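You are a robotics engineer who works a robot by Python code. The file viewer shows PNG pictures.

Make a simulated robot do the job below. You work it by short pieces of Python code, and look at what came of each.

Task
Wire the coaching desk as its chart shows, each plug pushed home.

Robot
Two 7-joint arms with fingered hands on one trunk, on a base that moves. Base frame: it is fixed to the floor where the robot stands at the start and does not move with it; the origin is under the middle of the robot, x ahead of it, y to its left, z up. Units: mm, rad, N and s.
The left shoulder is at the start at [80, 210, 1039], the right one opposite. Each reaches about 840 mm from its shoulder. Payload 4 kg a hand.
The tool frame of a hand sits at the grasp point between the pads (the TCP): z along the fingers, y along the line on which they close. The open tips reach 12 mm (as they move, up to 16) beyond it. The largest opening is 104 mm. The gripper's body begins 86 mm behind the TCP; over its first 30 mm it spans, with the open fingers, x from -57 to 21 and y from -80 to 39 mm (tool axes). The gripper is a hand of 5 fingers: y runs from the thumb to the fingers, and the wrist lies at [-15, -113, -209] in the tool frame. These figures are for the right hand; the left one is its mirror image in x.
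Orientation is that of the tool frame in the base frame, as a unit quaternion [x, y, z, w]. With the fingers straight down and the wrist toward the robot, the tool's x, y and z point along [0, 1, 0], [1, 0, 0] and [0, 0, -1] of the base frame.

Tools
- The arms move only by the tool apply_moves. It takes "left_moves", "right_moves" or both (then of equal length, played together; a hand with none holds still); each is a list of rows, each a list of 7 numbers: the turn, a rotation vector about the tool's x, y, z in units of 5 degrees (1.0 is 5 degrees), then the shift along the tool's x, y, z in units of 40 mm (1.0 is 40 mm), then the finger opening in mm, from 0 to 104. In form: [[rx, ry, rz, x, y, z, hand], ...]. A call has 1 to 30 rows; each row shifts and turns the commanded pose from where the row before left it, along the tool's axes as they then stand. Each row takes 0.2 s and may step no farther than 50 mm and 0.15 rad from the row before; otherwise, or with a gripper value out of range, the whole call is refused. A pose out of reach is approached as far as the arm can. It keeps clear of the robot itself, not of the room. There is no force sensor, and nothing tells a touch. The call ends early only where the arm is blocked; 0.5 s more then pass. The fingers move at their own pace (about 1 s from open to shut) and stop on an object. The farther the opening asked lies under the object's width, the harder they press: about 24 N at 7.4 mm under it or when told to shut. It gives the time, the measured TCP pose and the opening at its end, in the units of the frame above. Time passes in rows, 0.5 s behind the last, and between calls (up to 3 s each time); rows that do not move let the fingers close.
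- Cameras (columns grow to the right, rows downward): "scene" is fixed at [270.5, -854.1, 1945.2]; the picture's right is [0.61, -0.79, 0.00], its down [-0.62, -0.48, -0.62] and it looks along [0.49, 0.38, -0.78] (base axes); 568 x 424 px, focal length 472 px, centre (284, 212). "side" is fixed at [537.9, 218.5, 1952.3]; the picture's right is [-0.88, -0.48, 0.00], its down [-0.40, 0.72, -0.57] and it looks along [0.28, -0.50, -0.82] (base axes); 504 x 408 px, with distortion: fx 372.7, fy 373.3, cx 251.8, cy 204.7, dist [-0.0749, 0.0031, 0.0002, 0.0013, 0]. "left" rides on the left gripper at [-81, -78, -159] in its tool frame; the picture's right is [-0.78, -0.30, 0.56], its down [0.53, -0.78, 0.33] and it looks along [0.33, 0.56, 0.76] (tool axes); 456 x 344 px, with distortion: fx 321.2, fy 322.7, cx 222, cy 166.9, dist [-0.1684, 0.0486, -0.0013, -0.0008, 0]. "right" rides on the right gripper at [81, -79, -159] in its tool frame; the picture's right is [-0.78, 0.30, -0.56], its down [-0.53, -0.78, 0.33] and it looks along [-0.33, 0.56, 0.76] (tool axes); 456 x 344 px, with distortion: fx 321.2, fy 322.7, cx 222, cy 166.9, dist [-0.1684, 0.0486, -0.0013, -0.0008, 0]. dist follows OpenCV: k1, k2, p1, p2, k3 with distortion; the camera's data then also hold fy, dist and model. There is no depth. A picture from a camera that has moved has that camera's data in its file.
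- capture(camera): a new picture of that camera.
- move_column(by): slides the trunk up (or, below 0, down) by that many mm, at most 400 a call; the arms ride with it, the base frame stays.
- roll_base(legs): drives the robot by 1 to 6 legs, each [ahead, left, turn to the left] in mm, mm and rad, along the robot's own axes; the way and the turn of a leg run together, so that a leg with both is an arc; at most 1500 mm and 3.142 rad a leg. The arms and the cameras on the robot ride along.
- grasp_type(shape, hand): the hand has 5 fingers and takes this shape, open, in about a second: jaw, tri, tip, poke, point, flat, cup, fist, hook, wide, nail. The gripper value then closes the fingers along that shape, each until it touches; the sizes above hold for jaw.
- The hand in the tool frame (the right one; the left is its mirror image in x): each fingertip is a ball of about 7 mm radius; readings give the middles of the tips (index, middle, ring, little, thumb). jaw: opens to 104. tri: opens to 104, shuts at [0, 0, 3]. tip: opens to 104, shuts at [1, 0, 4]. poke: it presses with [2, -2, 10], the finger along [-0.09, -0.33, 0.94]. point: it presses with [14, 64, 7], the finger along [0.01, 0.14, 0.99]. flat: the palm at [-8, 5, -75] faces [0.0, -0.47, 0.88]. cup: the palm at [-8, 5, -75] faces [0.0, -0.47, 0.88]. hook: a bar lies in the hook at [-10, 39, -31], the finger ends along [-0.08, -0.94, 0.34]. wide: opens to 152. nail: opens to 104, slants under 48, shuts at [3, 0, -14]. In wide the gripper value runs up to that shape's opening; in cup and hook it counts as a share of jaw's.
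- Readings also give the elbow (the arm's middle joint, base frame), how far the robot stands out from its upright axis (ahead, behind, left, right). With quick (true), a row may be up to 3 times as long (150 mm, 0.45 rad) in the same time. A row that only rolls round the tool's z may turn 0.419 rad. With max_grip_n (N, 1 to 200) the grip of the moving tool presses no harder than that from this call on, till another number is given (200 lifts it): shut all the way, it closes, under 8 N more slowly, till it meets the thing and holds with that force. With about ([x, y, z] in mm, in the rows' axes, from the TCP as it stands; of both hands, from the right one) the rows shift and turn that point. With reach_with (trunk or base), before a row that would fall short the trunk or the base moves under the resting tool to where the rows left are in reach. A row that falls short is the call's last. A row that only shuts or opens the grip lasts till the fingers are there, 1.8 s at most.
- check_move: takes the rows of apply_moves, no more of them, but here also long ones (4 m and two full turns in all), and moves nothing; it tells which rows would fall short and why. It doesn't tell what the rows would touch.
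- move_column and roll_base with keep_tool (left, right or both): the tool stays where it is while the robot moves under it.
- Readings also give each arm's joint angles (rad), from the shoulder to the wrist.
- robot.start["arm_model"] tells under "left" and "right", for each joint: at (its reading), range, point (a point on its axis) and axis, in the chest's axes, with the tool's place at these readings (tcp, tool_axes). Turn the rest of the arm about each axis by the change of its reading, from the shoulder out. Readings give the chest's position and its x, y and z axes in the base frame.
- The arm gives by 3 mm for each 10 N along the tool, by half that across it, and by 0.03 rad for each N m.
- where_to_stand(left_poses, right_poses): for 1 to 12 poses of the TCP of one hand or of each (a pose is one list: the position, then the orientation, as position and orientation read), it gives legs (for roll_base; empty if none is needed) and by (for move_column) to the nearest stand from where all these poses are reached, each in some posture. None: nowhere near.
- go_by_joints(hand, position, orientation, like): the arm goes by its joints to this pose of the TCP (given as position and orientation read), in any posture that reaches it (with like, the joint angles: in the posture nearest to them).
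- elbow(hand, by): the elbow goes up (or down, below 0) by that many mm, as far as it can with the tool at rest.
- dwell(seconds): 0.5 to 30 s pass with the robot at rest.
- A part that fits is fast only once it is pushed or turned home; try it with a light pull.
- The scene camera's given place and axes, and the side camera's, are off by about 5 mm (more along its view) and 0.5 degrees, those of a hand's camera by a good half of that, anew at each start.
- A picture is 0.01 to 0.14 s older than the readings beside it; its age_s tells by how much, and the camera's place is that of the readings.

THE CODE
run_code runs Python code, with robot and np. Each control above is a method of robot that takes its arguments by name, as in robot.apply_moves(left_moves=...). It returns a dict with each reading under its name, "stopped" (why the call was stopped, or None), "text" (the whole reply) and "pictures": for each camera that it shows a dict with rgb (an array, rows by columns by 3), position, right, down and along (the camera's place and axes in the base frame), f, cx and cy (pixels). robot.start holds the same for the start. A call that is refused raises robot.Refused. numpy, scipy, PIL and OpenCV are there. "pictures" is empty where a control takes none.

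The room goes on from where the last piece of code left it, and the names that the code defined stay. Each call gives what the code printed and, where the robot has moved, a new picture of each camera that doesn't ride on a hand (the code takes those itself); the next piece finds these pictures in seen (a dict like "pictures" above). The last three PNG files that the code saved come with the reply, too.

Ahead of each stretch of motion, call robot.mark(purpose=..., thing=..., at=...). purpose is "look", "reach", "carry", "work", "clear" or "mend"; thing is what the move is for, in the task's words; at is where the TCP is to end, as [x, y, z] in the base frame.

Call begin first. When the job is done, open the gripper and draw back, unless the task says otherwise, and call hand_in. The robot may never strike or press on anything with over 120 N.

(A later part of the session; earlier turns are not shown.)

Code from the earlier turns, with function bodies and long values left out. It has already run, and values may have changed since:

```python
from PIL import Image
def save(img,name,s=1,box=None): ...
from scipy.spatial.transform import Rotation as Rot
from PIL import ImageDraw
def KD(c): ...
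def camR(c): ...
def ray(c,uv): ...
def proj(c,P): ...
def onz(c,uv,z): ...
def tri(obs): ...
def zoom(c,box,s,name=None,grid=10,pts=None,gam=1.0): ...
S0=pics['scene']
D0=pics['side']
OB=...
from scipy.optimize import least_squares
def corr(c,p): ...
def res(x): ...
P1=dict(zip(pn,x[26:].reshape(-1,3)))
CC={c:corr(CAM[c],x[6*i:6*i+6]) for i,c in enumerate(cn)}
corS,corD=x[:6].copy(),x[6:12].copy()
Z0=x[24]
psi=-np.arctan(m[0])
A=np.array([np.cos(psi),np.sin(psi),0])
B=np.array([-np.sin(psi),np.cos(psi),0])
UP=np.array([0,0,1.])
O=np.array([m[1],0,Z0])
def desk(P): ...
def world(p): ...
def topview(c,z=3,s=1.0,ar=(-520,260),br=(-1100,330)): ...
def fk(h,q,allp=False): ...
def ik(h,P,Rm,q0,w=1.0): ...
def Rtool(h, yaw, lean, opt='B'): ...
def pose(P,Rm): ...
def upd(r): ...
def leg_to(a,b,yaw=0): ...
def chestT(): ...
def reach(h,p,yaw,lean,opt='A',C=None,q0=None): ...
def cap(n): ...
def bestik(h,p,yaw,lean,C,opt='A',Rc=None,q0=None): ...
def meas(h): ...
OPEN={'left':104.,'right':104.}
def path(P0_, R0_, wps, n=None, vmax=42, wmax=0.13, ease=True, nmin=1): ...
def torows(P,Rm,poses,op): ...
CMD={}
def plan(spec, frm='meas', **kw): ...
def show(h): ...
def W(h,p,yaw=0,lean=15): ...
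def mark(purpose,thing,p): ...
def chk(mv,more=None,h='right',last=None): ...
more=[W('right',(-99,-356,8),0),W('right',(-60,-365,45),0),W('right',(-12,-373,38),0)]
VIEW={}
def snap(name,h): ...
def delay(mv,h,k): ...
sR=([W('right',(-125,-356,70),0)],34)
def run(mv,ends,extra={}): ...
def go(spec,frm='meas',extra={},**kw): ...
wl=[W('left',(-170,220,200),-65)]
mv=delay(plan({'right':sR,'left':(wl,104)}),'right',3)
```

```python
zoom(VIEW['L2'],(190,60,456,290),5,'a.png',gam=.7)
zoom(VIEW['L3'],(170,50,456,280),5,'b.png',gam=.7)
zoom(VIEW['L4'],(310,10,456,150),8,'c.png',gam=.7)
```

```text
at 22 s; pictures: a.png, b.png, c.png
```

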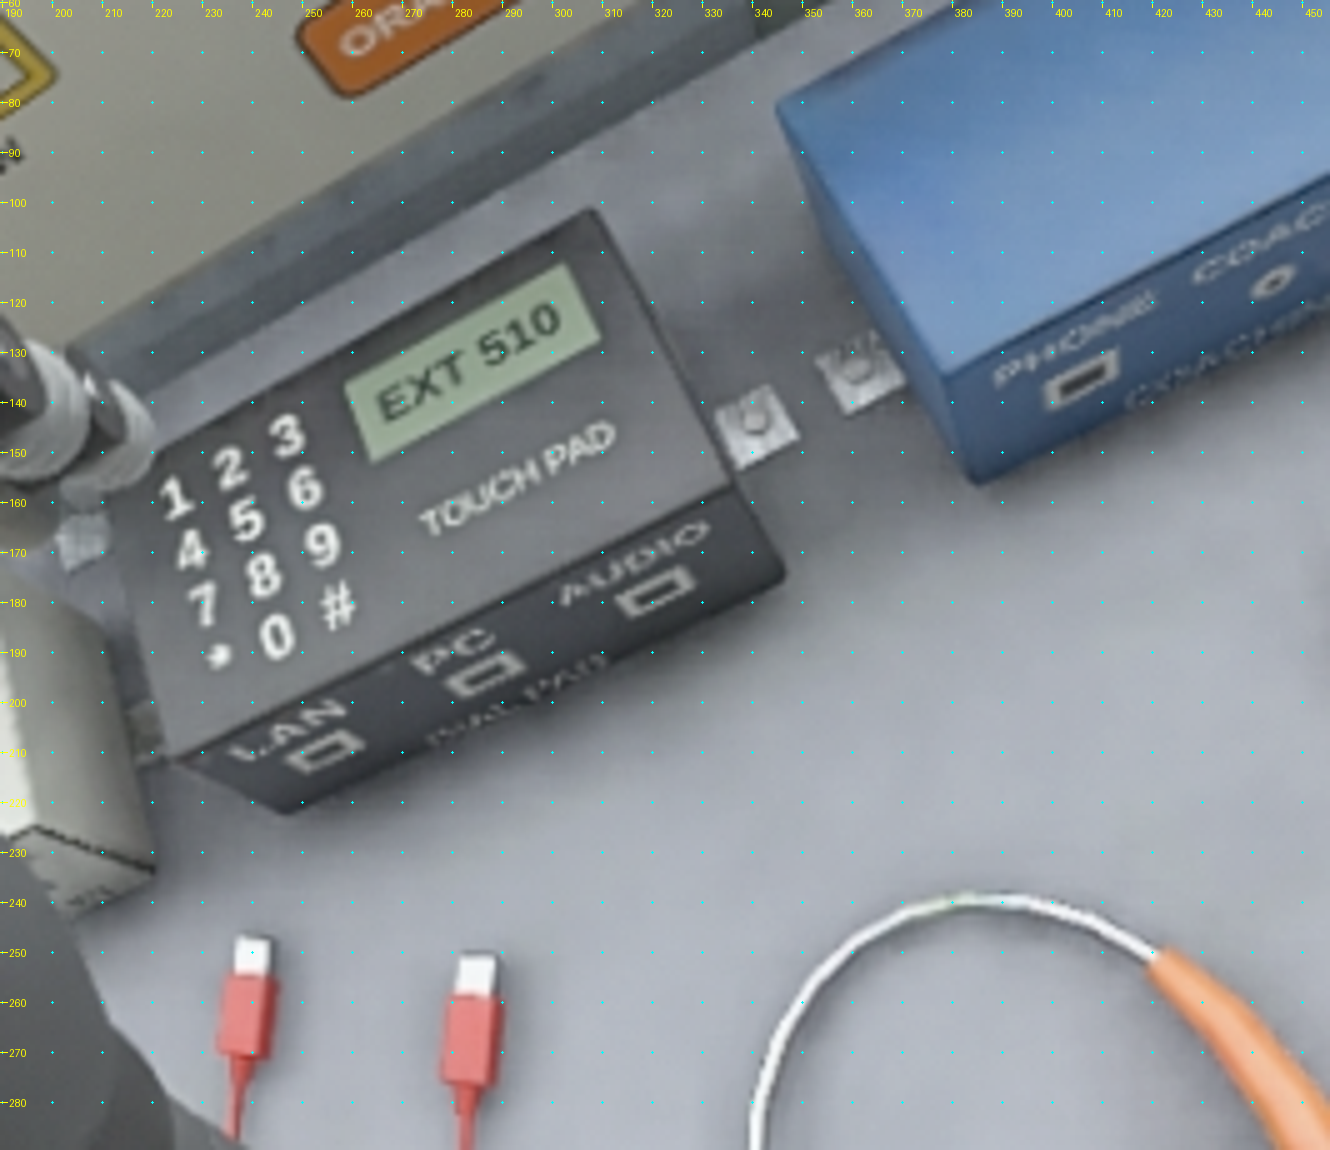

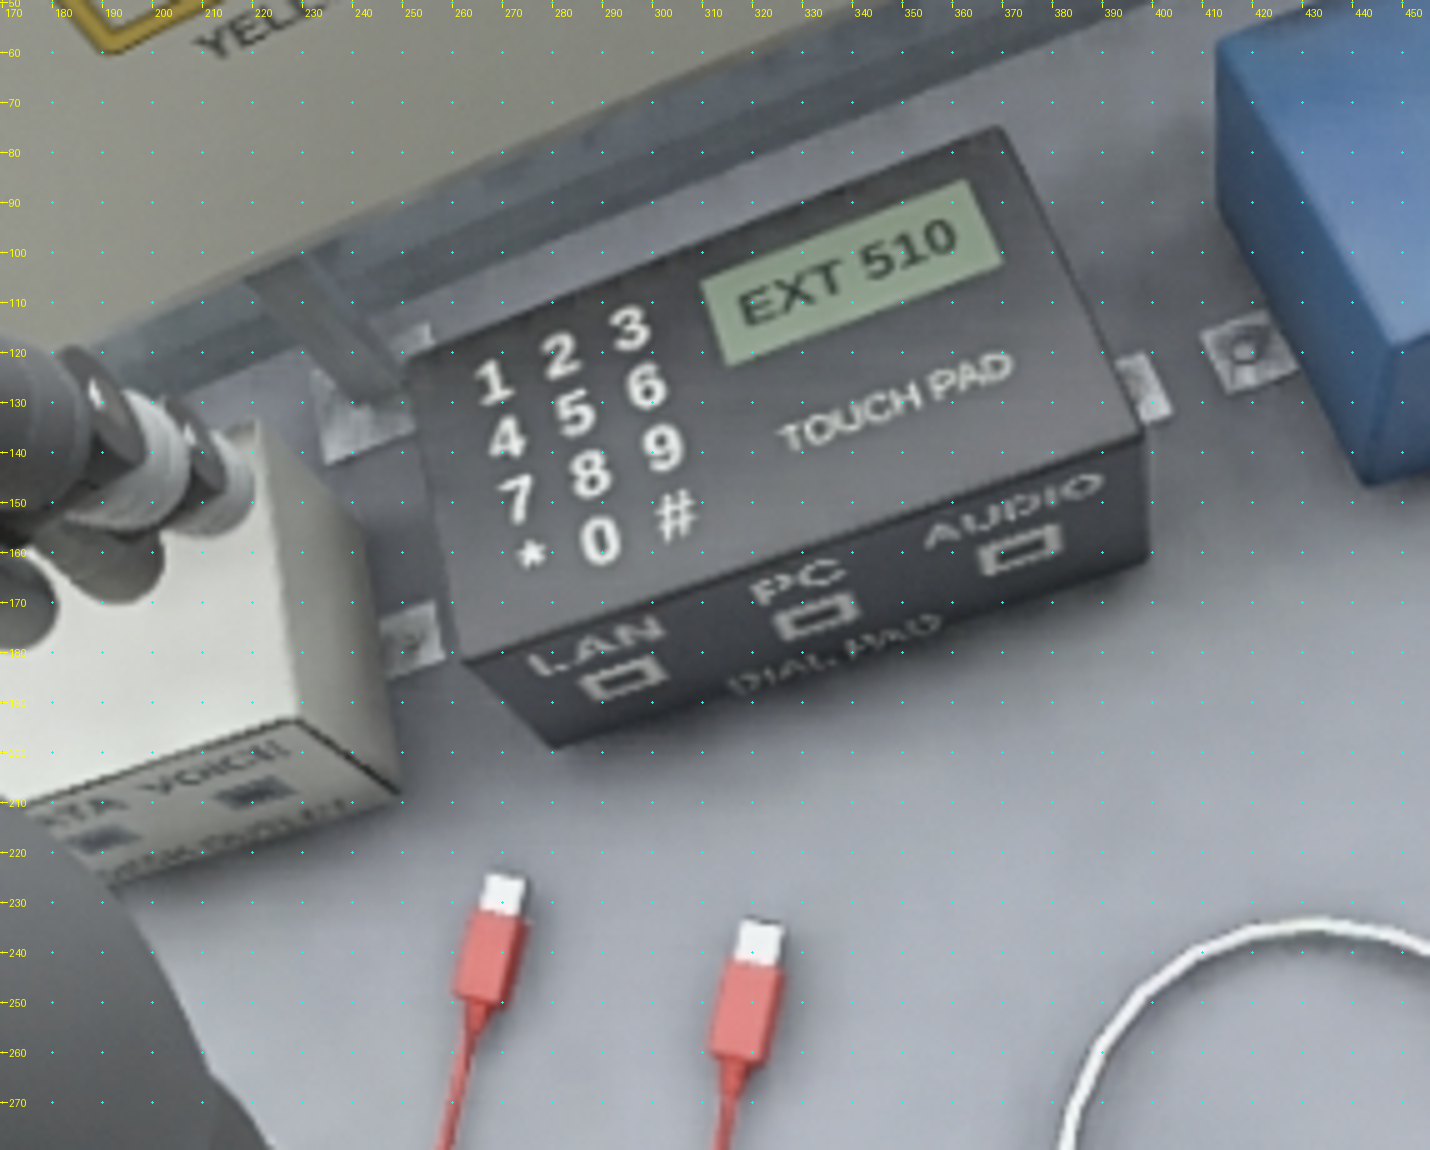

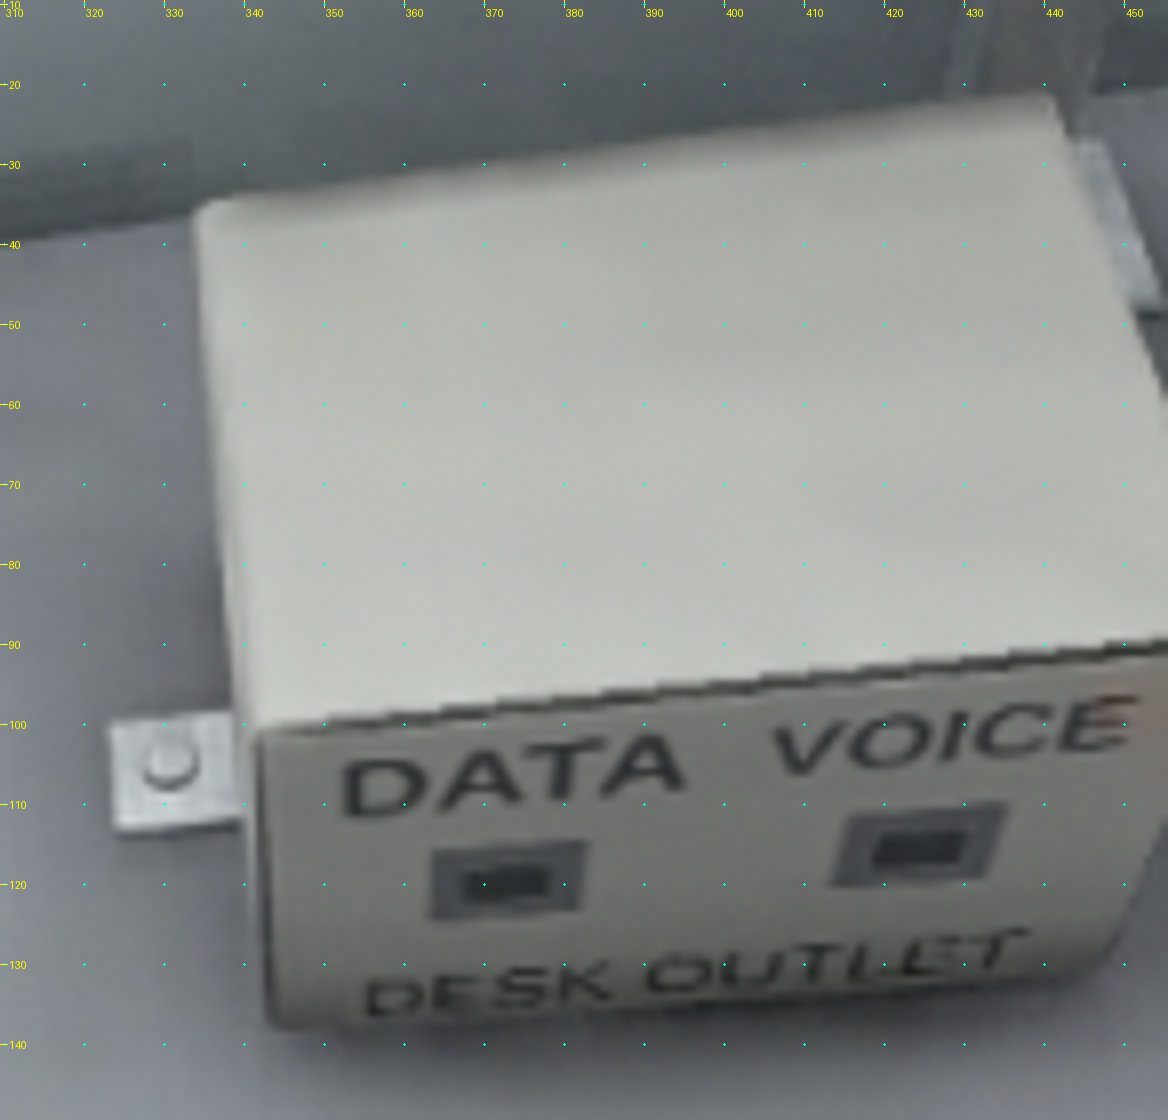

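```python
OB['R1']=dict(REC=(40.9,18.9),OUT=(115.7,71.3),IN=(142.3,90.5),sBFR=(56.1,44.5),sTFR=(63.9,15.5),rTFL=(100.7,41.9),rTFR=(172.3,93.5),rTBR=(193.7,58.9),rTBL=(130.5,10.9),rBFL=(89.9,67.9),rBFR=(155.5,113.7),wh1tip=(109.5,131.7),wh2tip=(139.7,163.9),grntip=(101.1,91.3))
OB['R2']=dict(AGENT=(7.7,104.5),REC=(62.5,92.7),OUT=(179.7,69.9),IN=(214.3,64.1),sTFR=(95.5,61.1),sBFR=(91.3,104.3),rTFL=(155.5,52.3),rTFR=(248.1,40.7),rBFL=(143.5,92.7),rBFR=(227.5,76.3),grntip=(180.9,101.7),wh1tip=(231.9,128.9))
OB['R3']=dict(AGENT=(17.7,115.7),REC=(72.5,94.9),OUT=(184.7,55.9),IN=(216.5,45.9),sTFR=(105.7,56.7),sBFR=(99.9,103.1),rTFL=(162.9,40.5),rTFR=(248.1,18.1),grntip=(189.1,89.3),wh1tip=(242.9,109.7),wh2tip=(282.5,103.5))
OB['R4']=dict(COACH=(38.5,145.5),AGENT=(81.8,91),REC=(116.5,49.3),sBFR=(129.3,58.5),grntip=(193,12.5),wh1tip=(245.8,16),wh2tip=(268.3,0),orgtip=(111,221))
OB['L1']=dict(PHONE=(287,214.7),COACH=(315,198.5),AGENT=(344,180.8),REC=(374,162.2),sTFL=(260,219.8),sTFR=(390,139.2),sTBR=(354.2,94.2),sTBL=(240.2,170.8),sBFL=(278.7,227.7),sBFR=(395.8,157.3),orgtip=(329.8,239))
OB['L2']=dict(LAN=(254.5,209.7),PC=(286.5,194.3),AUDIO=(320.5,177.9),PHONE=(405.7,135.3),COACH=(444.1,115.9),qTL=(258.3,136.3),qTR=(302.9,111.9),qBR=(309.9,127.7),qBL=(263.9,152.3),zero=(244.9,186.9),star=(233.1,190.7),dTFR=(336.5,156.3),dTBR=(308.3,100.5),dBFR=(347.1,174.9),dBFL=(246.7,222.7),dTFL=(223.1,212.1),sTFL=(378.9,134.7),sTBL=(344.3,80.7),sBFL=(384.7,156.9),oBFR=(220.9,234.1),oTFR=(196.9,224.7))
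OB['L3']=dict(LAN=(294.1,184.9),PC=(332.7,172.9),AUDIO=(373.5,159.5),VOICE=(220.5,207.9),DATA=(189.1,217.5),qTL=(309.5,105.9),qTR=(362.7,85.3),qBR=(370.3,102.3),qBL=(314.7,122.9),zero=(289.7,157.7),star=(275.7,160.3),dTFL=(261.5,181.9),dTFR=(398.7,135.3),dTBR=(369.3,74.1),dBFL=(280.5,199.5),dBFR=(399.7,161.5),oTFR=(229.3,193.1),oBFR=(250.1,208.5),sTBL=(412.3,58.5),sTFL=(447.9,118.7),sBFL=(443.1,147.1))
OB['L4']=dict(DATA=(372.9,119.9),VOICE=(424.3,115.3),oTFL=(341.5,101.4),oTBL=(333.6,34.9),oTBR=(441.1,20.8),oBFL=(343.3,138.8))
OB['S'].update(qTL=(274.5,129.1),qTR=(292.8,141),qBR=(286.4,146.4),qBL=(267.3,134),zero=(248.3,133.3),star=(244.8,129.8))
OB['D'].update(qTL=(132,230.1),qTR=(149.8,213),qBR=(156.1,217.9),qBL=(138.5,235.4),zero=(137.4,252.1),star=(131.9,256.3))
for v in OB:
    for k in ('red1','red2','org','grn','wh1','wh2','ye1','ye2','micO','micG'): OB[v].pop(k,None)
TIPOB={'R4':{0:(217.5,200.3),4:(192.5,268.3)}}
# nominal mounts
NOM={}
def nominal():
    for h,sg in (('right',1),('left',-1)):
        ts=[];rs=[]
        for c in VIEW.values():
            P,Rm=c['tcp'];t=Rm.T@(c['position']-P);r=Rm.T@camR(c)
            if c['hand']!=h: t=t*[-1,1,1];r=np.diag([-1,1,1])@r@np.diag([-1,1,1])
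            ts.append(t);rs.append(r)
        NOM[h]=(np.mean(ts,0),Rot.from_matrix(rs).mean().as_matrix())
nominal();print(NOM['right'])
def tcpest(c):
    t,r=NOM[c['hand']];P,Rm=c['tcp'];R2_=camR(c)@r.T
    Ra=Rot.from_matrix([Rm,R2_]).mean().as_matrix()
    return (P+c['position']-Ra@t)/2,Ra
def mkcam(c,P,Rm,mt):
    t,r=NOM[c['hand']];c2=dict(c);c2['position']=P+Rm@(t+mt[:3]);M=Rm@Rot.from_rotvec(mt[3:]).as_matrix()@r
    c2['right'],c2['down'],c2['along']=M.T;c2['T']=(P,Rm);return c2
SOCK=['DATA','VOICE','LAN','PC','AUDIO','PHONE','COACH','AGENT','REC','OUT','IN']
def fproj(c,P):
    q=(np.atleast_2d(P)-c['position'])@np.array([c['right'],c['down'],c['along']]).T
    x,y=q[:,0]/q[:,2],q[:,1]/q[:,2];r2=x*x+y*y;k1,k2,p1,p2,_=c.get('dist',np.zeros(5));g=1+k1*r2+k2*r2*r2
    return np.c_[(x*g+2*p1*x*y+p2*(r2+2*x*x))*c['f']+c['cx'],(y*g+p1*(r2+2*y*y)+2*p2*x*y)*c.get('fy',c['f'])+c['cy']]
PT=dict(P1);MT={'left':np.zeros(6),'right':np.zeros(6)};CV={}
def bundle(verbose=True):
    global SOL
    hv=[v for v in OB if v in VIEW];pn=sorted(set(k for o in OB.values() for k in o))
    for k in pn:
        if k not in PT: PT[k]=tri([(VIEW.get(v,CC.get(v)),OB[v][k]) for v in OB if k in OB[v]])[0]
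    te={v:tcpest(VIEW[v]) for v in hv};n0=24+6*len(hv)
    def cams(x):
        C={'S':corr(S0,x[:6]),'D':corr(D0,x[6:12])}
        for i,v in enumerate(hv):
            e=x[24+6*i:30+6*i];mt=x[12:18] if VIEW[v]['hand']=='left' else x[18:24]
            C[v]=mkcam(VIEW[v],te[v][0]+e[:3],Rot.from_rotvec(e[3:]).as_matrix()@te[v][1],mt)
        return C
    def res(x):
        C=cams(x);z0,h,zs,a0,ps=x[n0:n0+5];pts=dict(zip(pn,x[n0+5:].reshape(-1,3)));r=[]
        for v in OB:
            ks=list(OB[v]);sg=np.array([.7 if (len(k)==4 and k[1:3] in('TF','TB','BF')) else .6 if 'tip' in k else .3 for k in ks])
            r.append(((fproj(C[v],np.array([pts[k] for k in ks]))-np.array([OB[v][k] for k in ks]))/sg[:,None]).ravel())
        for v in TIPOB:
            P,Rm=C[v]['T']
            for i,uv in TIPOB[v].items(): r.append((fproj(C[v],P+Rm@VIEW[v]['tips'][i])[0]-uv)/1.2)
        r.append(x[:12]/np.tile([4,4,4,.006,.006,.006],2));r.append(x[12:24]/np.tile([2,2,2,.004,.004,.004],2))
        r.append(x[24:n0]/np.tile([.45,.45,.45,.0015,.0015,.0015],len(hv)));e=[]
        for k in pn:
            p=pts[k];aa=(p[0]-O[0])*np.cos(ps)+p[1]*np.sin(ps)-a0
            if k[1:3] in('TF','TB'): e.append((p[2]-z0-h)/.5)
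            elif k[1:3]=='BF': e.append((p[2]-z0)/.5)
            if k in SOCK: e+=[(p[2]-zs)/.1,aa/.15]
        r.append(e);return np.concatenate(r)
    x0=np.r_[corS,corD,MT['left'],MT['right'],np.zeros(6*len(hv)),Z0,76,Z0+38,0,psi,np.array([PT[k] for k in pn]).ravel()]
    s=least_squares(res,x0,x_scale='jac',loss='soft_l1',f_scale=2);x=s.x;SOL=s
    sd=np.sqrt(np.diag(np.linalg.inv(s.jac.T@s.jac)))
    MT['left'],MT['right']=x[12:18],x[18:24];CV.update(cams(x));PT.update(zip(pn,x[n0+5:].reshape(-1,3)))
    u=[1,1,1,57.3,57.3,57.3]
    print('rms',np.sqrt(np.mean(s.fun**2)),'z0,h,zs,a0',x[n0:n0+4],sd[n0:n0+4],'psi',np.degrees(x[n0+4]))
    print('mounts',x[12:24].reshape(2,6)*u,sd[12:24].reshape(2,6)*u)
    if verbose:
        for i,v in enumerate(hv):
            ks=list(OB[v]);e=fproj(CV[v],np.array([PT[k] for k in ks]))-np.array([OB[v][k] for k in ks]);j=np.argmax(np.abs(e).max(1))
            print(v,x[24+6*i:30+6*i]*u,'rms',round(float(np.sqrt(np.mean(e**2))),2),ks[j],e[j])
    for k in pn:
        if k in SOCK or 'tip' in k or (verbose and k[1:3]=='TF'): print(k,desk(PT[k]))
bundle()
P,Rm=CV['R4']['T'];print(fproj(CV['R4'],P+VIEW['R4']['tips']@Rm.T))
```

```text
(array([  81.59,  -78.51, -159.17]), array([[-0.78, -0.53, -0.33],
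       [ 0.3 , -0.78,  0.56],
       [-0.56,  0.33,  0.76]]))
rms 0.46821731775258135 z0,h,zs,a0 [853.64  75.97 891.5    1.05] [1.76 0.82 1.57 0.87] psi -6.374568868014962
mounts [[ 1.88  1.09  4.05 -0.06  0.06 -0.14]
 [-2.27  1.93 -5.39 -0.38 -0.13  0.21]] [[1.29 1.13 1.79 0.12 0.12 0.09]
 [0.82 0.76 1.36 0.11 0.11 0.08]]
L0 [-0.01  0.09  0.02  0.03 -0.    0.03] rms 0.23 oBFR [-0.11  0.47]
R0 [-0.   -0.   -0.01 -0.    0.01 -0.  ] rms 0.34 rTFR [-0.08 -1.06]
R1 [ 0.19 -0.02  0.19 -0.   -0.07  0.02] rms 0.2 wh2tip [ 0.43 -0.35]
R2 [-0.6  -0.22 -0.16 -0.01  0.06 -0.08] rms 0.18 rBFR [ 0.18 -0.39]
R3 [ 0.26  0.37 -0.07  0.05 -0.01  0.05] rms 0.17 sBFR [0.1  0.46]
R4 [ 0.05 -0.18  0.22 -0.03 -0.02 -0.02] rms 0.6 sBFR [-0.56 -2.26]
L1 [ 0.05 -0.09 -0.05 -0.02 -0.01 -0.02] rms 0.21 sTBL [-0.01  0.59]
L2 [ 0.16 -0.14 -0.2  -0.02 -0.    0.  ] rms 0.18 sTFL [-0.55 -0.02]
L3 [-0.23  0.17  0.12 -0.01  0.    0.01] rms 0.22 dTFR [-0.07  0.51]
L4 [ 0.03  0.03 -0.06  0.02  0.01 -0.01] rms 0.25 oTBR [0.09 0.5 ]
AGENT [   1.11 -431.36   41.06]
AUDIO [   1.07 -180.69   41.06]
COACH [   1.08 -373.36   41.05]
DATA [  1.01 116.38  41.06]
IN [   1.15 -701.2    41.06]
LAN [  1.07 -65.17  41.06]
OUT [   1.19 -643.17   41.06]
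PC [   1.07 -122.78   41.05]
PHONE [   1.12 -315.47   41.06]
REC [   1.13 -489.36   41.04]
VOICE [ 1.08 57.99 41.05]
dTFL [  2.79 -28.96  79.2 ]
dTFR [   2.95 -217.02   79.15]
grntip [ -27.49 -641.29    7.73]
oTFL [  2.56 150.71  79.1 ]
oTFR [ 2.28 22.33 79.16]
orgtip [ -64.62 -358.      6.83]
rTFL [   3.45 -598.31   79.09]
rTFR [   3.45 -746.     79.16]
sTFL [   2.68 -278.95   79.18]
sTFR [   3.8  -526.19   79.22]
wh1tip [ -88.79 -693.74    7.24]
wh2tip [-109.07 -767.36    6.95]
[[216.25 200.47]
 [267.54 228.56]
 [301.08 243.68]
 [326.17 254.22]
 [193.63 268.01]]
at 22 s; pictures: none, as the robot has not moved
```

```python
def tile(ims,name,cols=None):
    cols=cols or len(ims);w=max(i.width for i in ims);h=max(i.height for i in ims)
    T=Image.new('RGB',(w*cols,h*(-(-len(ims)//cols))))
    for i,m in enumerate(ims): T.paste(m,((i%cols)*w,(i//cols)*h))
    T.save(name)
zoom(VIEW['R4'],(100,205,185,265),14,'a.png',grid=5)
tile([zoom(VIEW['R2'],(165,95,210,140),14,grid=5),zoom(VIEW['R3'],(178,82,223,127),14,grid=5),zoom(VIEW['R4'],(187,0,232,45),14,grid=5),zoom(VIEW['R4'],(240,0,295,45),14,grid=5)],'b.png',2)
tile([zoom(VIEW['L2'],(225,240,300,290),14,grid=5),zoom(VIEW['L3'],(255,218,330,272),14,grid=5)],'c.png',1)
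```

```text
at 22 s; pictures: a.png, b.png, c.png
```

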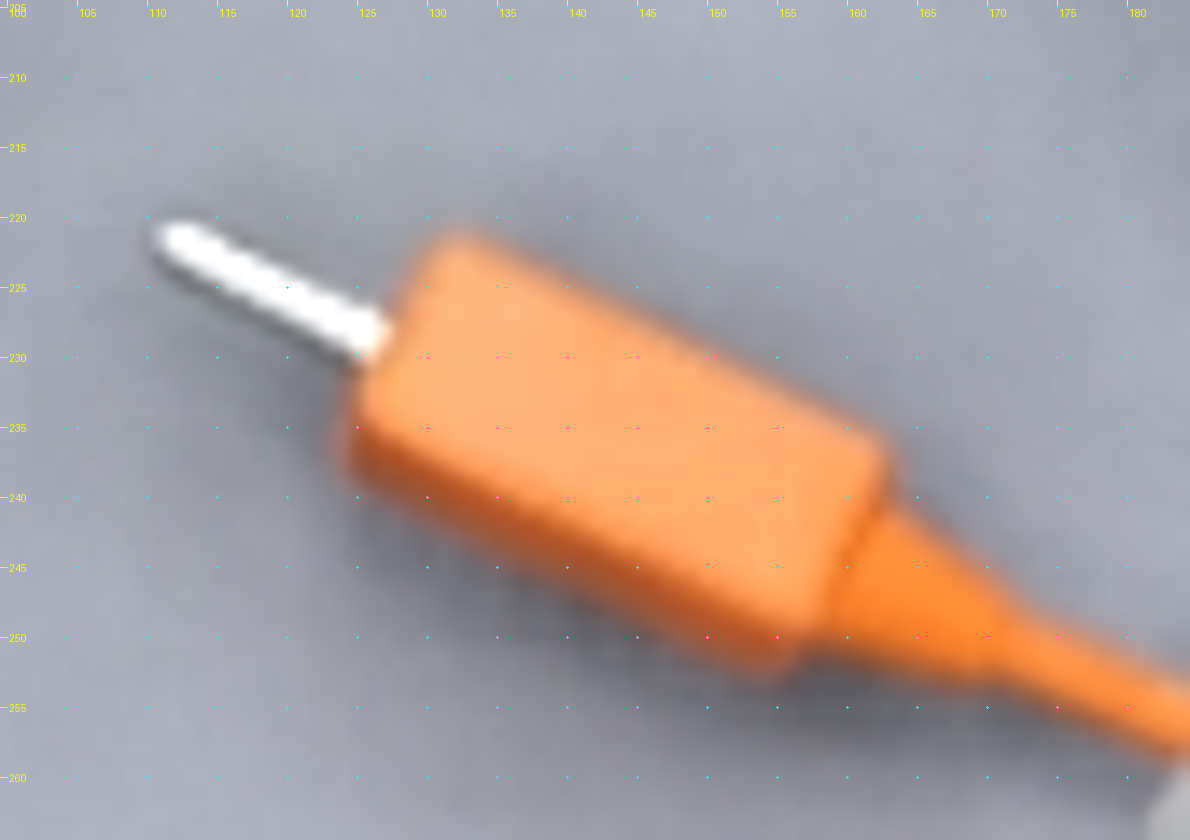

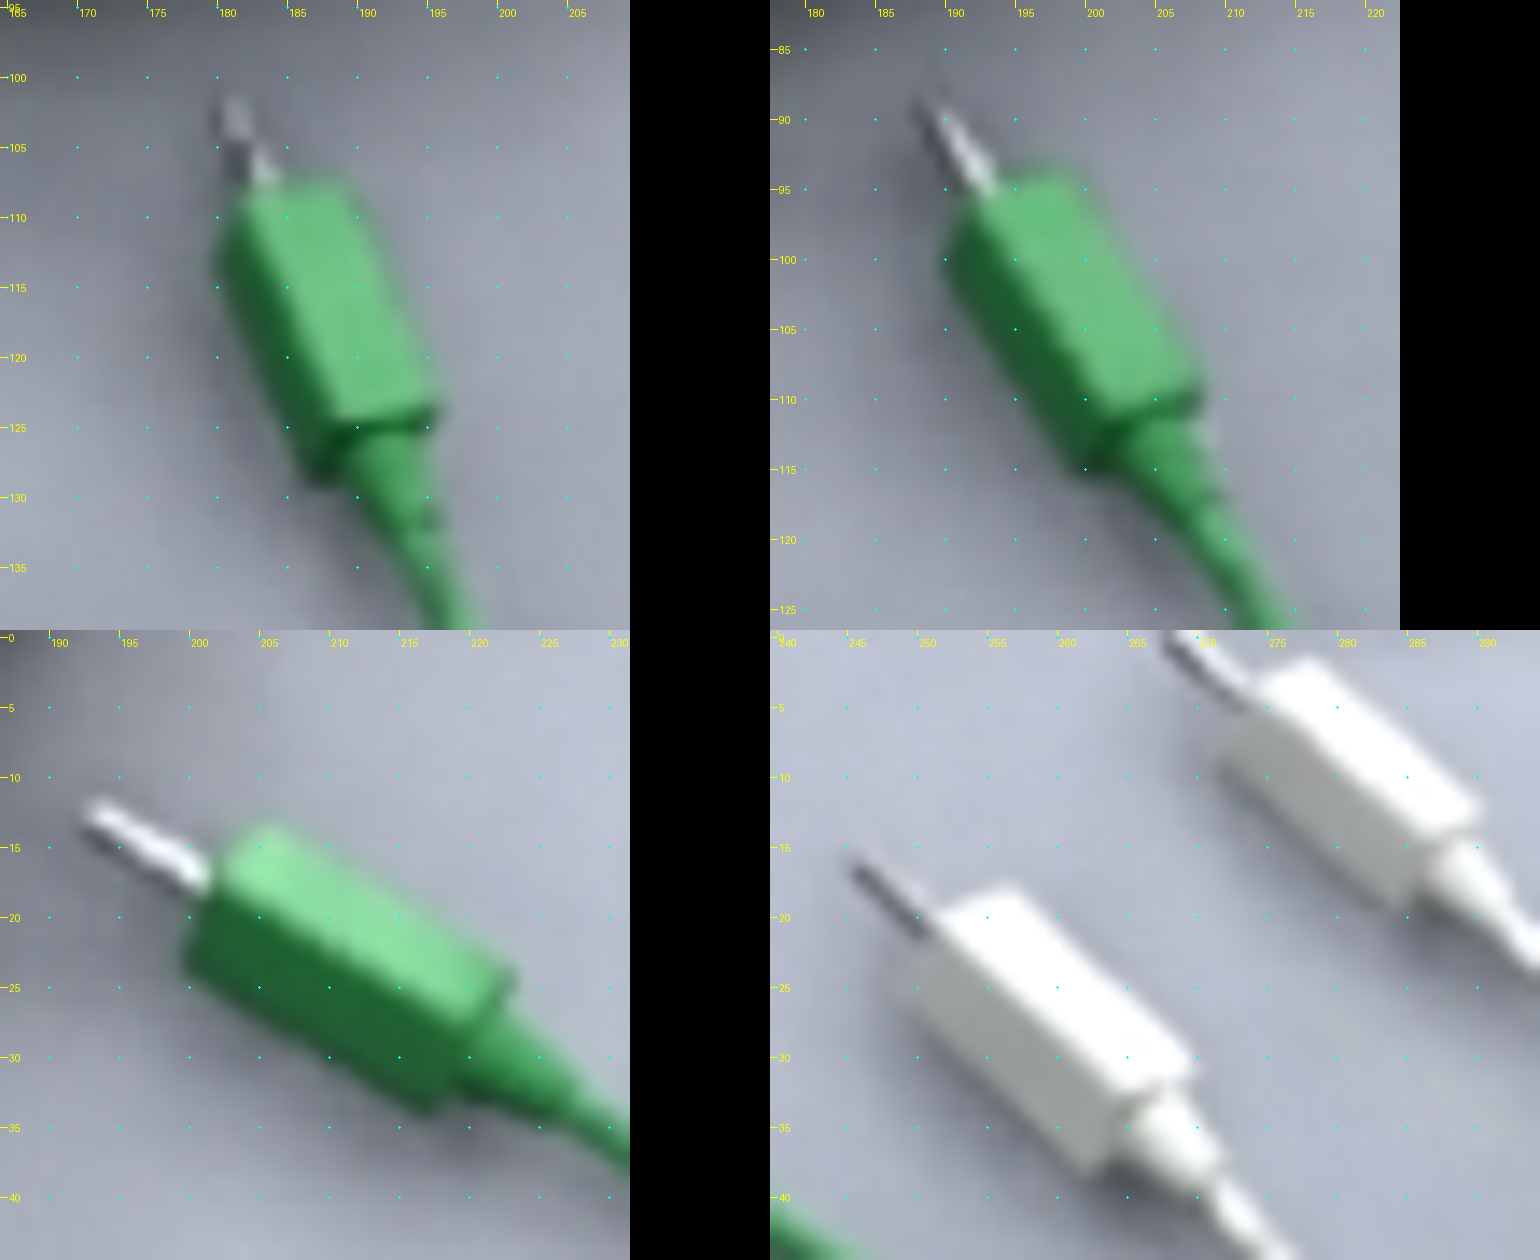

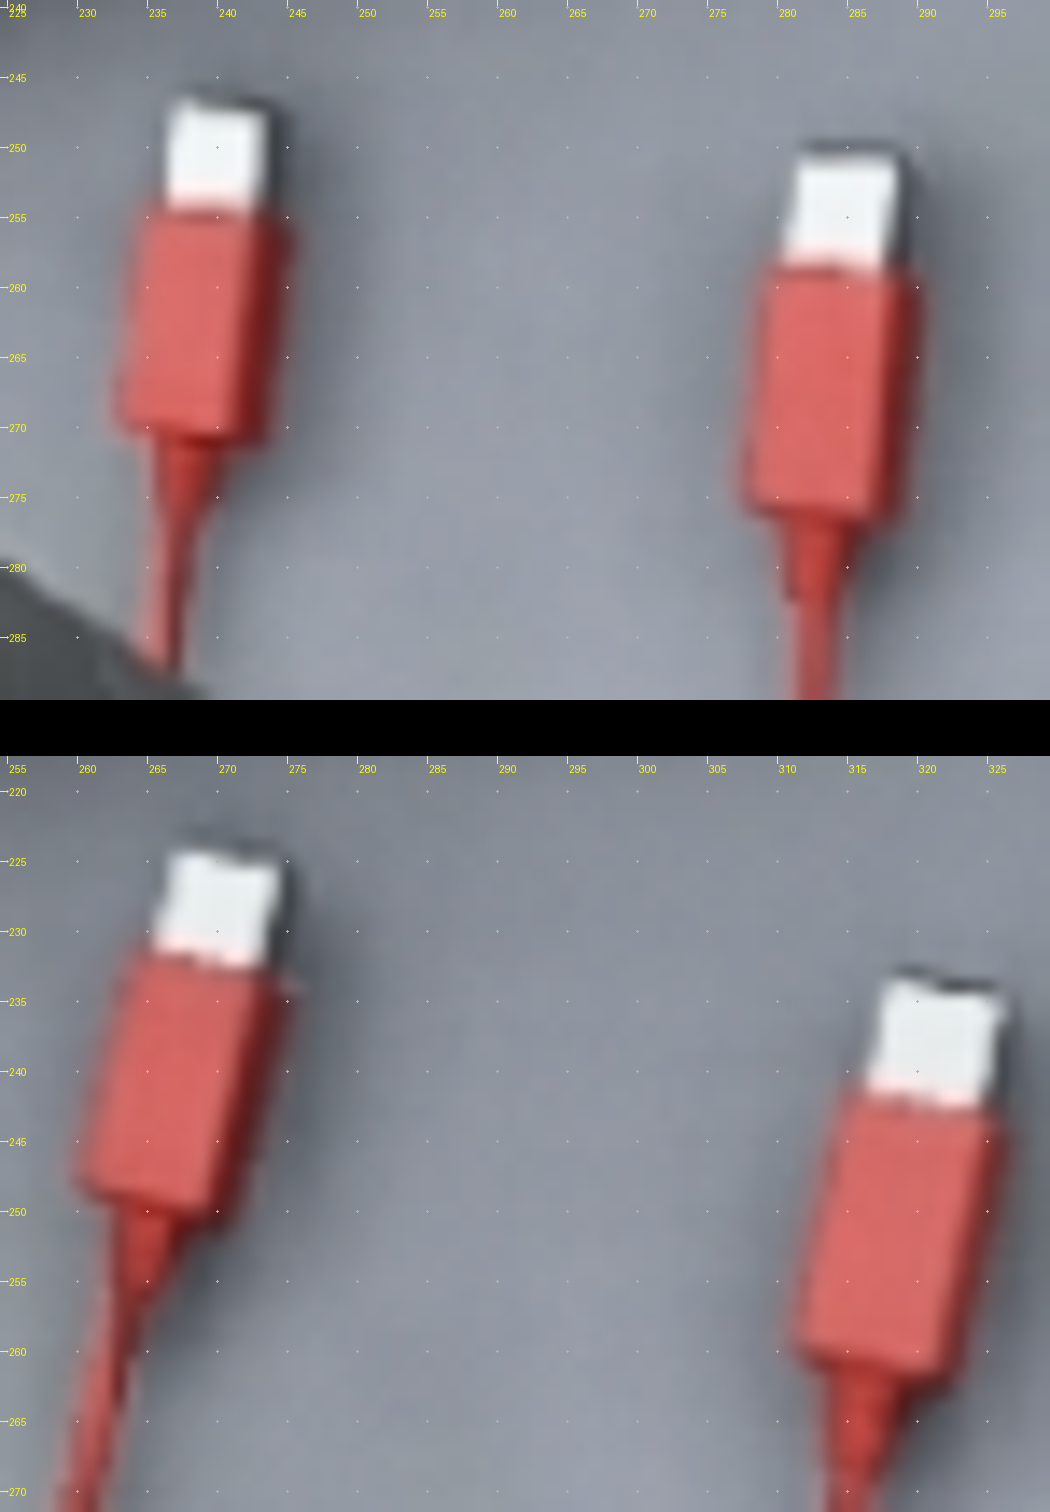

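```python
from scipy.ndimage import map_coordinates, gaussian_filter
Dk=np.array([A,B,UP]).T
def plugT(p): return world(p[:3]),Dk@Rot.from_euler('ZYX',[p[3],-p[4],p[5]],degrees=True).as_matrix()   # a,b,z,yaw,pitch(nose up),roll
def boxedges(x0,x1,w,h,cam,skipback=False):
    lo=np.array([x0,-w/2,-h/2]);hi=np.array([x1,w/2,h/2]);E=[]
    for ax in range(3):
        i,j=[k for k in range(3) if k!=ax]
        for si in(0,1):
            for sj in(0,1):
                vi=cam[i]>hi[i] if si else cam[i]<lo[i];vj=cam[j]>hi[j] if sj else cam[j]<lo[j]
                if not(vi or vj): continue
                if skipback and i==0 and si==0: continue
                E.append((ax,i,si,j,sj))
    return E
def edgept(e,t,x0,x1,w,h):
    ax,i,si,j,sj=e;lo=np.array([x0,-w/2,-h/2]);hi=np.array([x1,w/2,h/2]);p=np.zeros(3)
    p[ax]=lo[ax]+t*(hi[ax]-lo[ax]);p[i]=(hi if si else lo)[i];p[j]=(hi if sj else lo)[j];return p
def hitbox(p,cam,x0,x1,w,h):
    lo=np.array([x0,-w/2,-h/2])+.05;hi=np.array([x1,w/2,h/2])-.05;d=cam-p+1e-9
    t0=(lo-p)/d;t1=(hi-p)/d;return np.minimum(t0,t1).max()<np.maximum(t0,t1).min() and np.maximum(t0,t1).min()>0
def parts(d): return [(-d[0],0,d[1],d[2])]+([(0,d[3],d[4],d[5])] if d[5]>0 else [])
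def findedges(c,p,d,rng=2.0,xmin=-99):
    P,Rm=plugT(p);cam=Rm.T@(c['position']-P);img=gaussian_filter(c['rgb'].astype(float),(.4,.4,0));out=[];pp=parts(d)
    for k,bx in enumerate(pp):
        for e in boxedges(*bx,cam,k==1):
            u=fproj(c,P+np.array([edgept(e,t,*bx) for t in(0,1)])@Rm.T);ln=np.linalg.norm(u[1]-u[0])
            if ln<4: continue
            tg=(u[1]-u[0])/ln;n=np.array([-tg[1],tg[0]])
            for t in np.linspace(1.8/ln,1-1.8/ln,max(2,int(ln/1.5))):
                q=edgept(e,t,*bx)
                if q[0]<xmin or any(hitbox(q,cam,*b2) for j,b2 in enumerate(pp) if j!=k): continue
                if q[0]<-d[0]+.01 and hitbox(q,cam,-d[0]-10,-d[0],9,9): continue
                if d[5]==0 and k==0 and hitbox(q,cam,0,d[3],4,4): continue
                uv=fproj(c,P+Rm@q)[0]
                if not(2<uv[0]<img.shape[1]-3 and 2<uv[1]<img.shape[0]-3): continue
                s=np.arange(-rng-.5,rng+.51,.1);xy=uv+s[:,None]*n
                pr=np.stack([map_coordinates(img[int(max(0,uv[1]-9)):int(uv[1]+10),int(max(0,uv[0]-9)):int(uv[0]+10),ch],[xy[:,1]-int(max(0,uv[1]-9)),xy[:,0]-int(max(0,uv[0]-9))],order=3,mode='nearest') for ch in range(3)],1)
                g=pr[10:]-pr[:-10];gm=np.sqrt(((g-g.mean(1,keepdims=True))**2).sum(1)*3+g.mean(1)**2);j=np.argmax(gm)
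                if 0<j<len(gm)-1 and gm[j]>6: out.append((k,e,t,uv+s[j+5]*n,n))
    return out
def fitplug(cs,p,d,sp,sd=(1e-3,)*6,rngs=(3,2,1.3,1.0),xmin=-99,tips={},pr=None):
    p0=np.array(p if pr is None else pr,float);d0=np.array(d,float);x=np.r_[p,d].astype(float);sg=np.r_[sp,sd]
    for rng in rngs:
        ed=[findedges(c,x[:6],x[6:]*(d0>0),rng,xmin) for c in cs]
        def f(x):
            P,Rm=plugT(x[:6]);pp=parts(x[6:]*(d0>0));r=[]
            for c,E in zip(cs,ed):
                if not E: continue
                uv=fproj(c,P+np.array([edgept(e,t,*pp[k]) for k,e,t,_,_ in E])@Rm.T)
                r.append(((uv-np.array([e[3] for e in E]))*np.array([e[4] for e in E])).sum(1)/.35)
            for i,uv in tips.items(): r.append((fproj(cs[i],P+Rm[:,0]*x[9])[0]-uv)/.15)
            r=np.concatenate(r);r=np.sign(r)*np.sqrt(2*np.log1p(r*r/2)+1e-12) if rng<2.5 else r
            return np.r_[r,(x-np.r_[p0,d0])/sg]
        s=least_squares(f,x,x_scale=np.minimum(sg,1));x=s.x
    sdv=np.sqrt(np.diag(np.linalg.inv(s.jac.T@s.jac)))
    return x[:6],x[6:]*(d0>0),sdv,ed
def overlay(c,p,d,ed=None,s=12,half=None,extra=None,gam=1):
    P,Rm=plugT(p);cam=Rm.T@(c['position']-P);u=fproj(c,np.array([P+Rm[:,0]*(d[3]+3),P-Rm[:,0]*(d[0]+3)]));m=u.mean(0)
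    hf=half or int(np.abs(u[1]-u[0]).max()/2+9);box=(int(m[0])-hf,int(m[1])-hf,int(m[0])+hf,int(m[1])+hf)
    im=zoom(c,box,s,grid=10,gam=gam);dr=ImageDraw.Draw(im);X=lambda q:[tuple((v-box[:2]+.5)*s) for v in np.atleast_2d(q)]
    pp=parts(d)
    for k,bx in enumerate(pp):
        for e in boxedges(*bx,cam,k==1): dr.line(X(fproj(c,P+np.array([edgept(e,t,*bx) for t in(0,1)])@Rm.T)),fill=(0,0,255))
    if d[5]==0: dr.line(X(fproj(c,np.array([P,P+Rm[:,0]*d[3]]))),fill=(255,0,0))
    for e in ed or []:
        x,y=X(e[3])[0];dr.ellipse([x-1.5,y-1.5,x+1.5,y+1.5],fill=(255,255,0))
    for ln in extra or []: dr.line(X(fproj(c,ln)),fill=(255,0,255))
    return im
cs=[CV[v] for v in('R2','R3','R4')]
pg,dg,sdv,ed=fitplug(cs,[-42,-640.5,8.5,-4,0,0],[28,12,11,14,0,0],[3,3,3,5,2,1],[3,3,3,2,1e-3,1e-3],tips={0:(180.9,101.7),1:(188.8,89),2:(192.6,12.7)})
print(pg,dg,sdv);ims=[overlay(c,pg,dg,e) for c,e in zip(cs,ed)]
cs=[CV[v] for v in('R4','L1')]
po,do,sdv,ed=fitplug(cs,[-79,-357.5,8.5,-1,0,0],dg,[3,3,3,5,2,1],[.5,.5,.5,2,1e-3,1e-3],tips={0:(110.6,221),1:(329.8,239)})
print(po,do,sdv);ims+=[overlay(c,po,do,e,s=9) for c,e in zip(cs,ed)]
tile(ims,'a.png',3)
```

```text
[ -41.17 -639.71    7.33   -7.49   -0.47   -0.92] [26.46 11.48 10.86 14.57  0.    0.  ] [0.14 0.17 0.19 0.6  0.67 0.68 0.26 0.17 0.2  0.25 0.   0.  ]
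[ -78.27 -357.3     7.04   -2.27   -0.11   -0.77] [26.65 11.98 10.45 13.9   0.    0.  ] [0.12 0.1  0.32 0.35 1.09 0.59 0.14 0.09 0.37 0.21 0.   0.  ]
at 22 s; pictures: a.png
```

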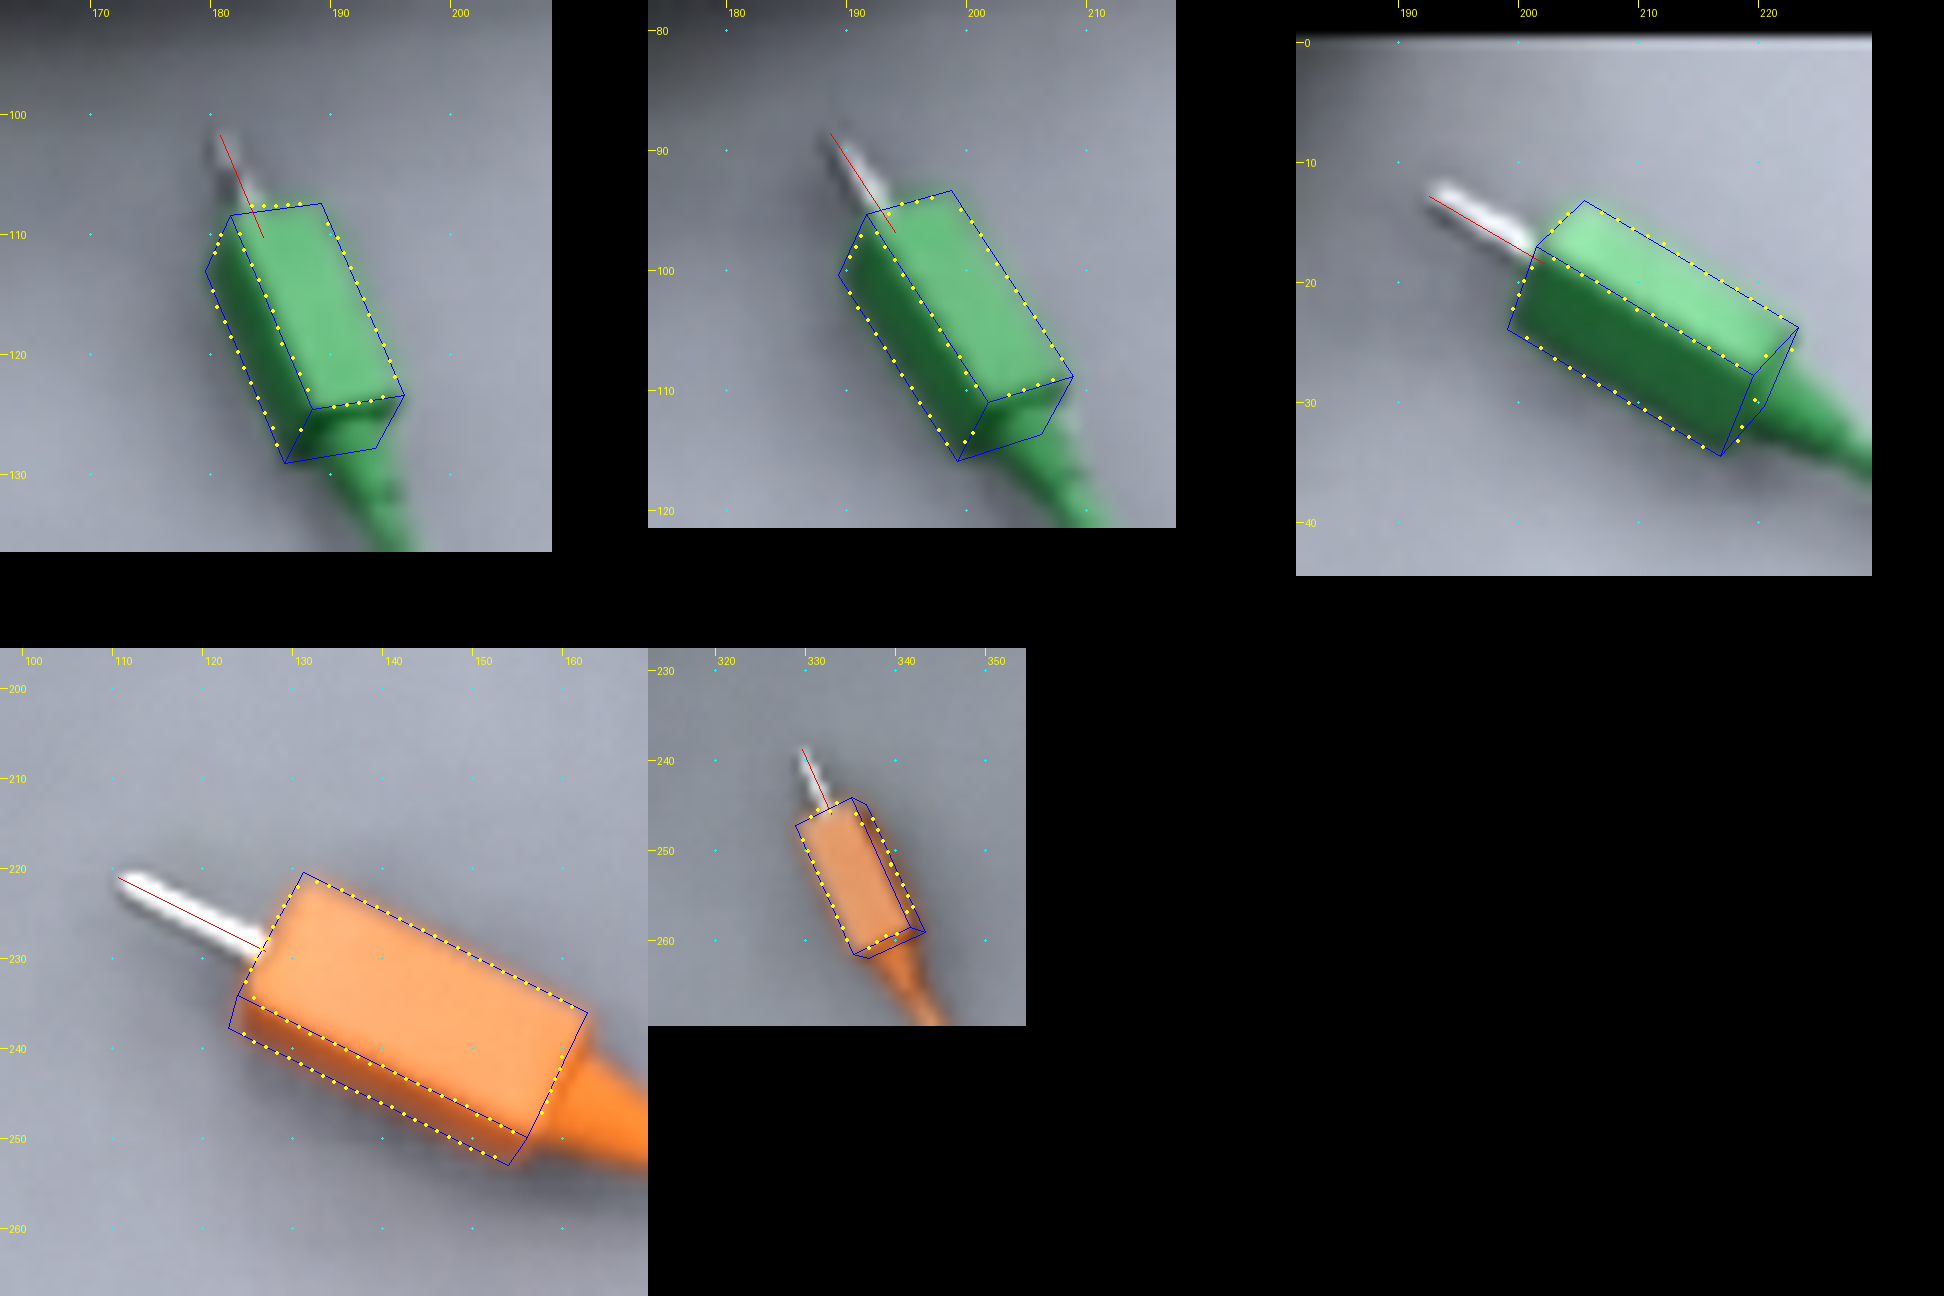

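```python
DA=np.array([26.8,11.8,10.8,14.0,0,0])
def grasp_pose(h,p,back=16,z=11.0,lean=15):
    y=np.radians(p[3]);k=back+3.5*np.sin(np.radians(lean))
    return (p[0]-k*np.cos(y),p[1]-k*np.sin(y),z),p[3]
gp,gy=grasp_pose('right',po,z=10.5);print(gp,gy)
mark('reach','orange headset plug',gp)
CMD['right']=CV['R4']['T']
r=go({'right':([W('right',(gp[0]-6,gp[1],36),gy),W('right',gp,gy)],26)},frm='cmd',vmax=20)
c=snap('R5','right');P,Rm=tcpest(c);print(desk(P),c['tips'])
def cal(name):
    c=VIEW[name];CV[name]=mkcam(c,*tcpest(c),MT[c['hand']]);return CV[name]
c=cal('R5')
zoom(c,(0,0,330,300),4,'a.png',grid=20,pts=fproj(c,np.array([PT[k] for k in('PHONE','COACH','AGENT','orgtip')]+list(P+c['tips'][[0,4]]@Rm.T))))
overlay(c,po,DA).save('b.png')
```

```text
(np.float64(-95.16347416303347), np.float64(-356.6329273534077), 10.5) -2.2739794166328204
right: desk [ -95.61 -355.13   10.95] open 24.9 err [-0.45  1.5   0.45] rot [-0.05 -0.21  0.32] q [-0.213, 1.534, -1.957, 0.953, 1.323, -1.766, 2.869] elbow [-266. -506.  316.]
[ -96.03 -354.29   12.13] [[  0.2  19.1   4.2]
 [ -8.9  -4.4 -46. ]
 [-24.8  -6.8 -54.9]
 [-35.8  -8.6 -62. ]
 [ -0.9 -20.3   3.3]]
at 24 s; pictures: scene, side, a.png, b.png
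```

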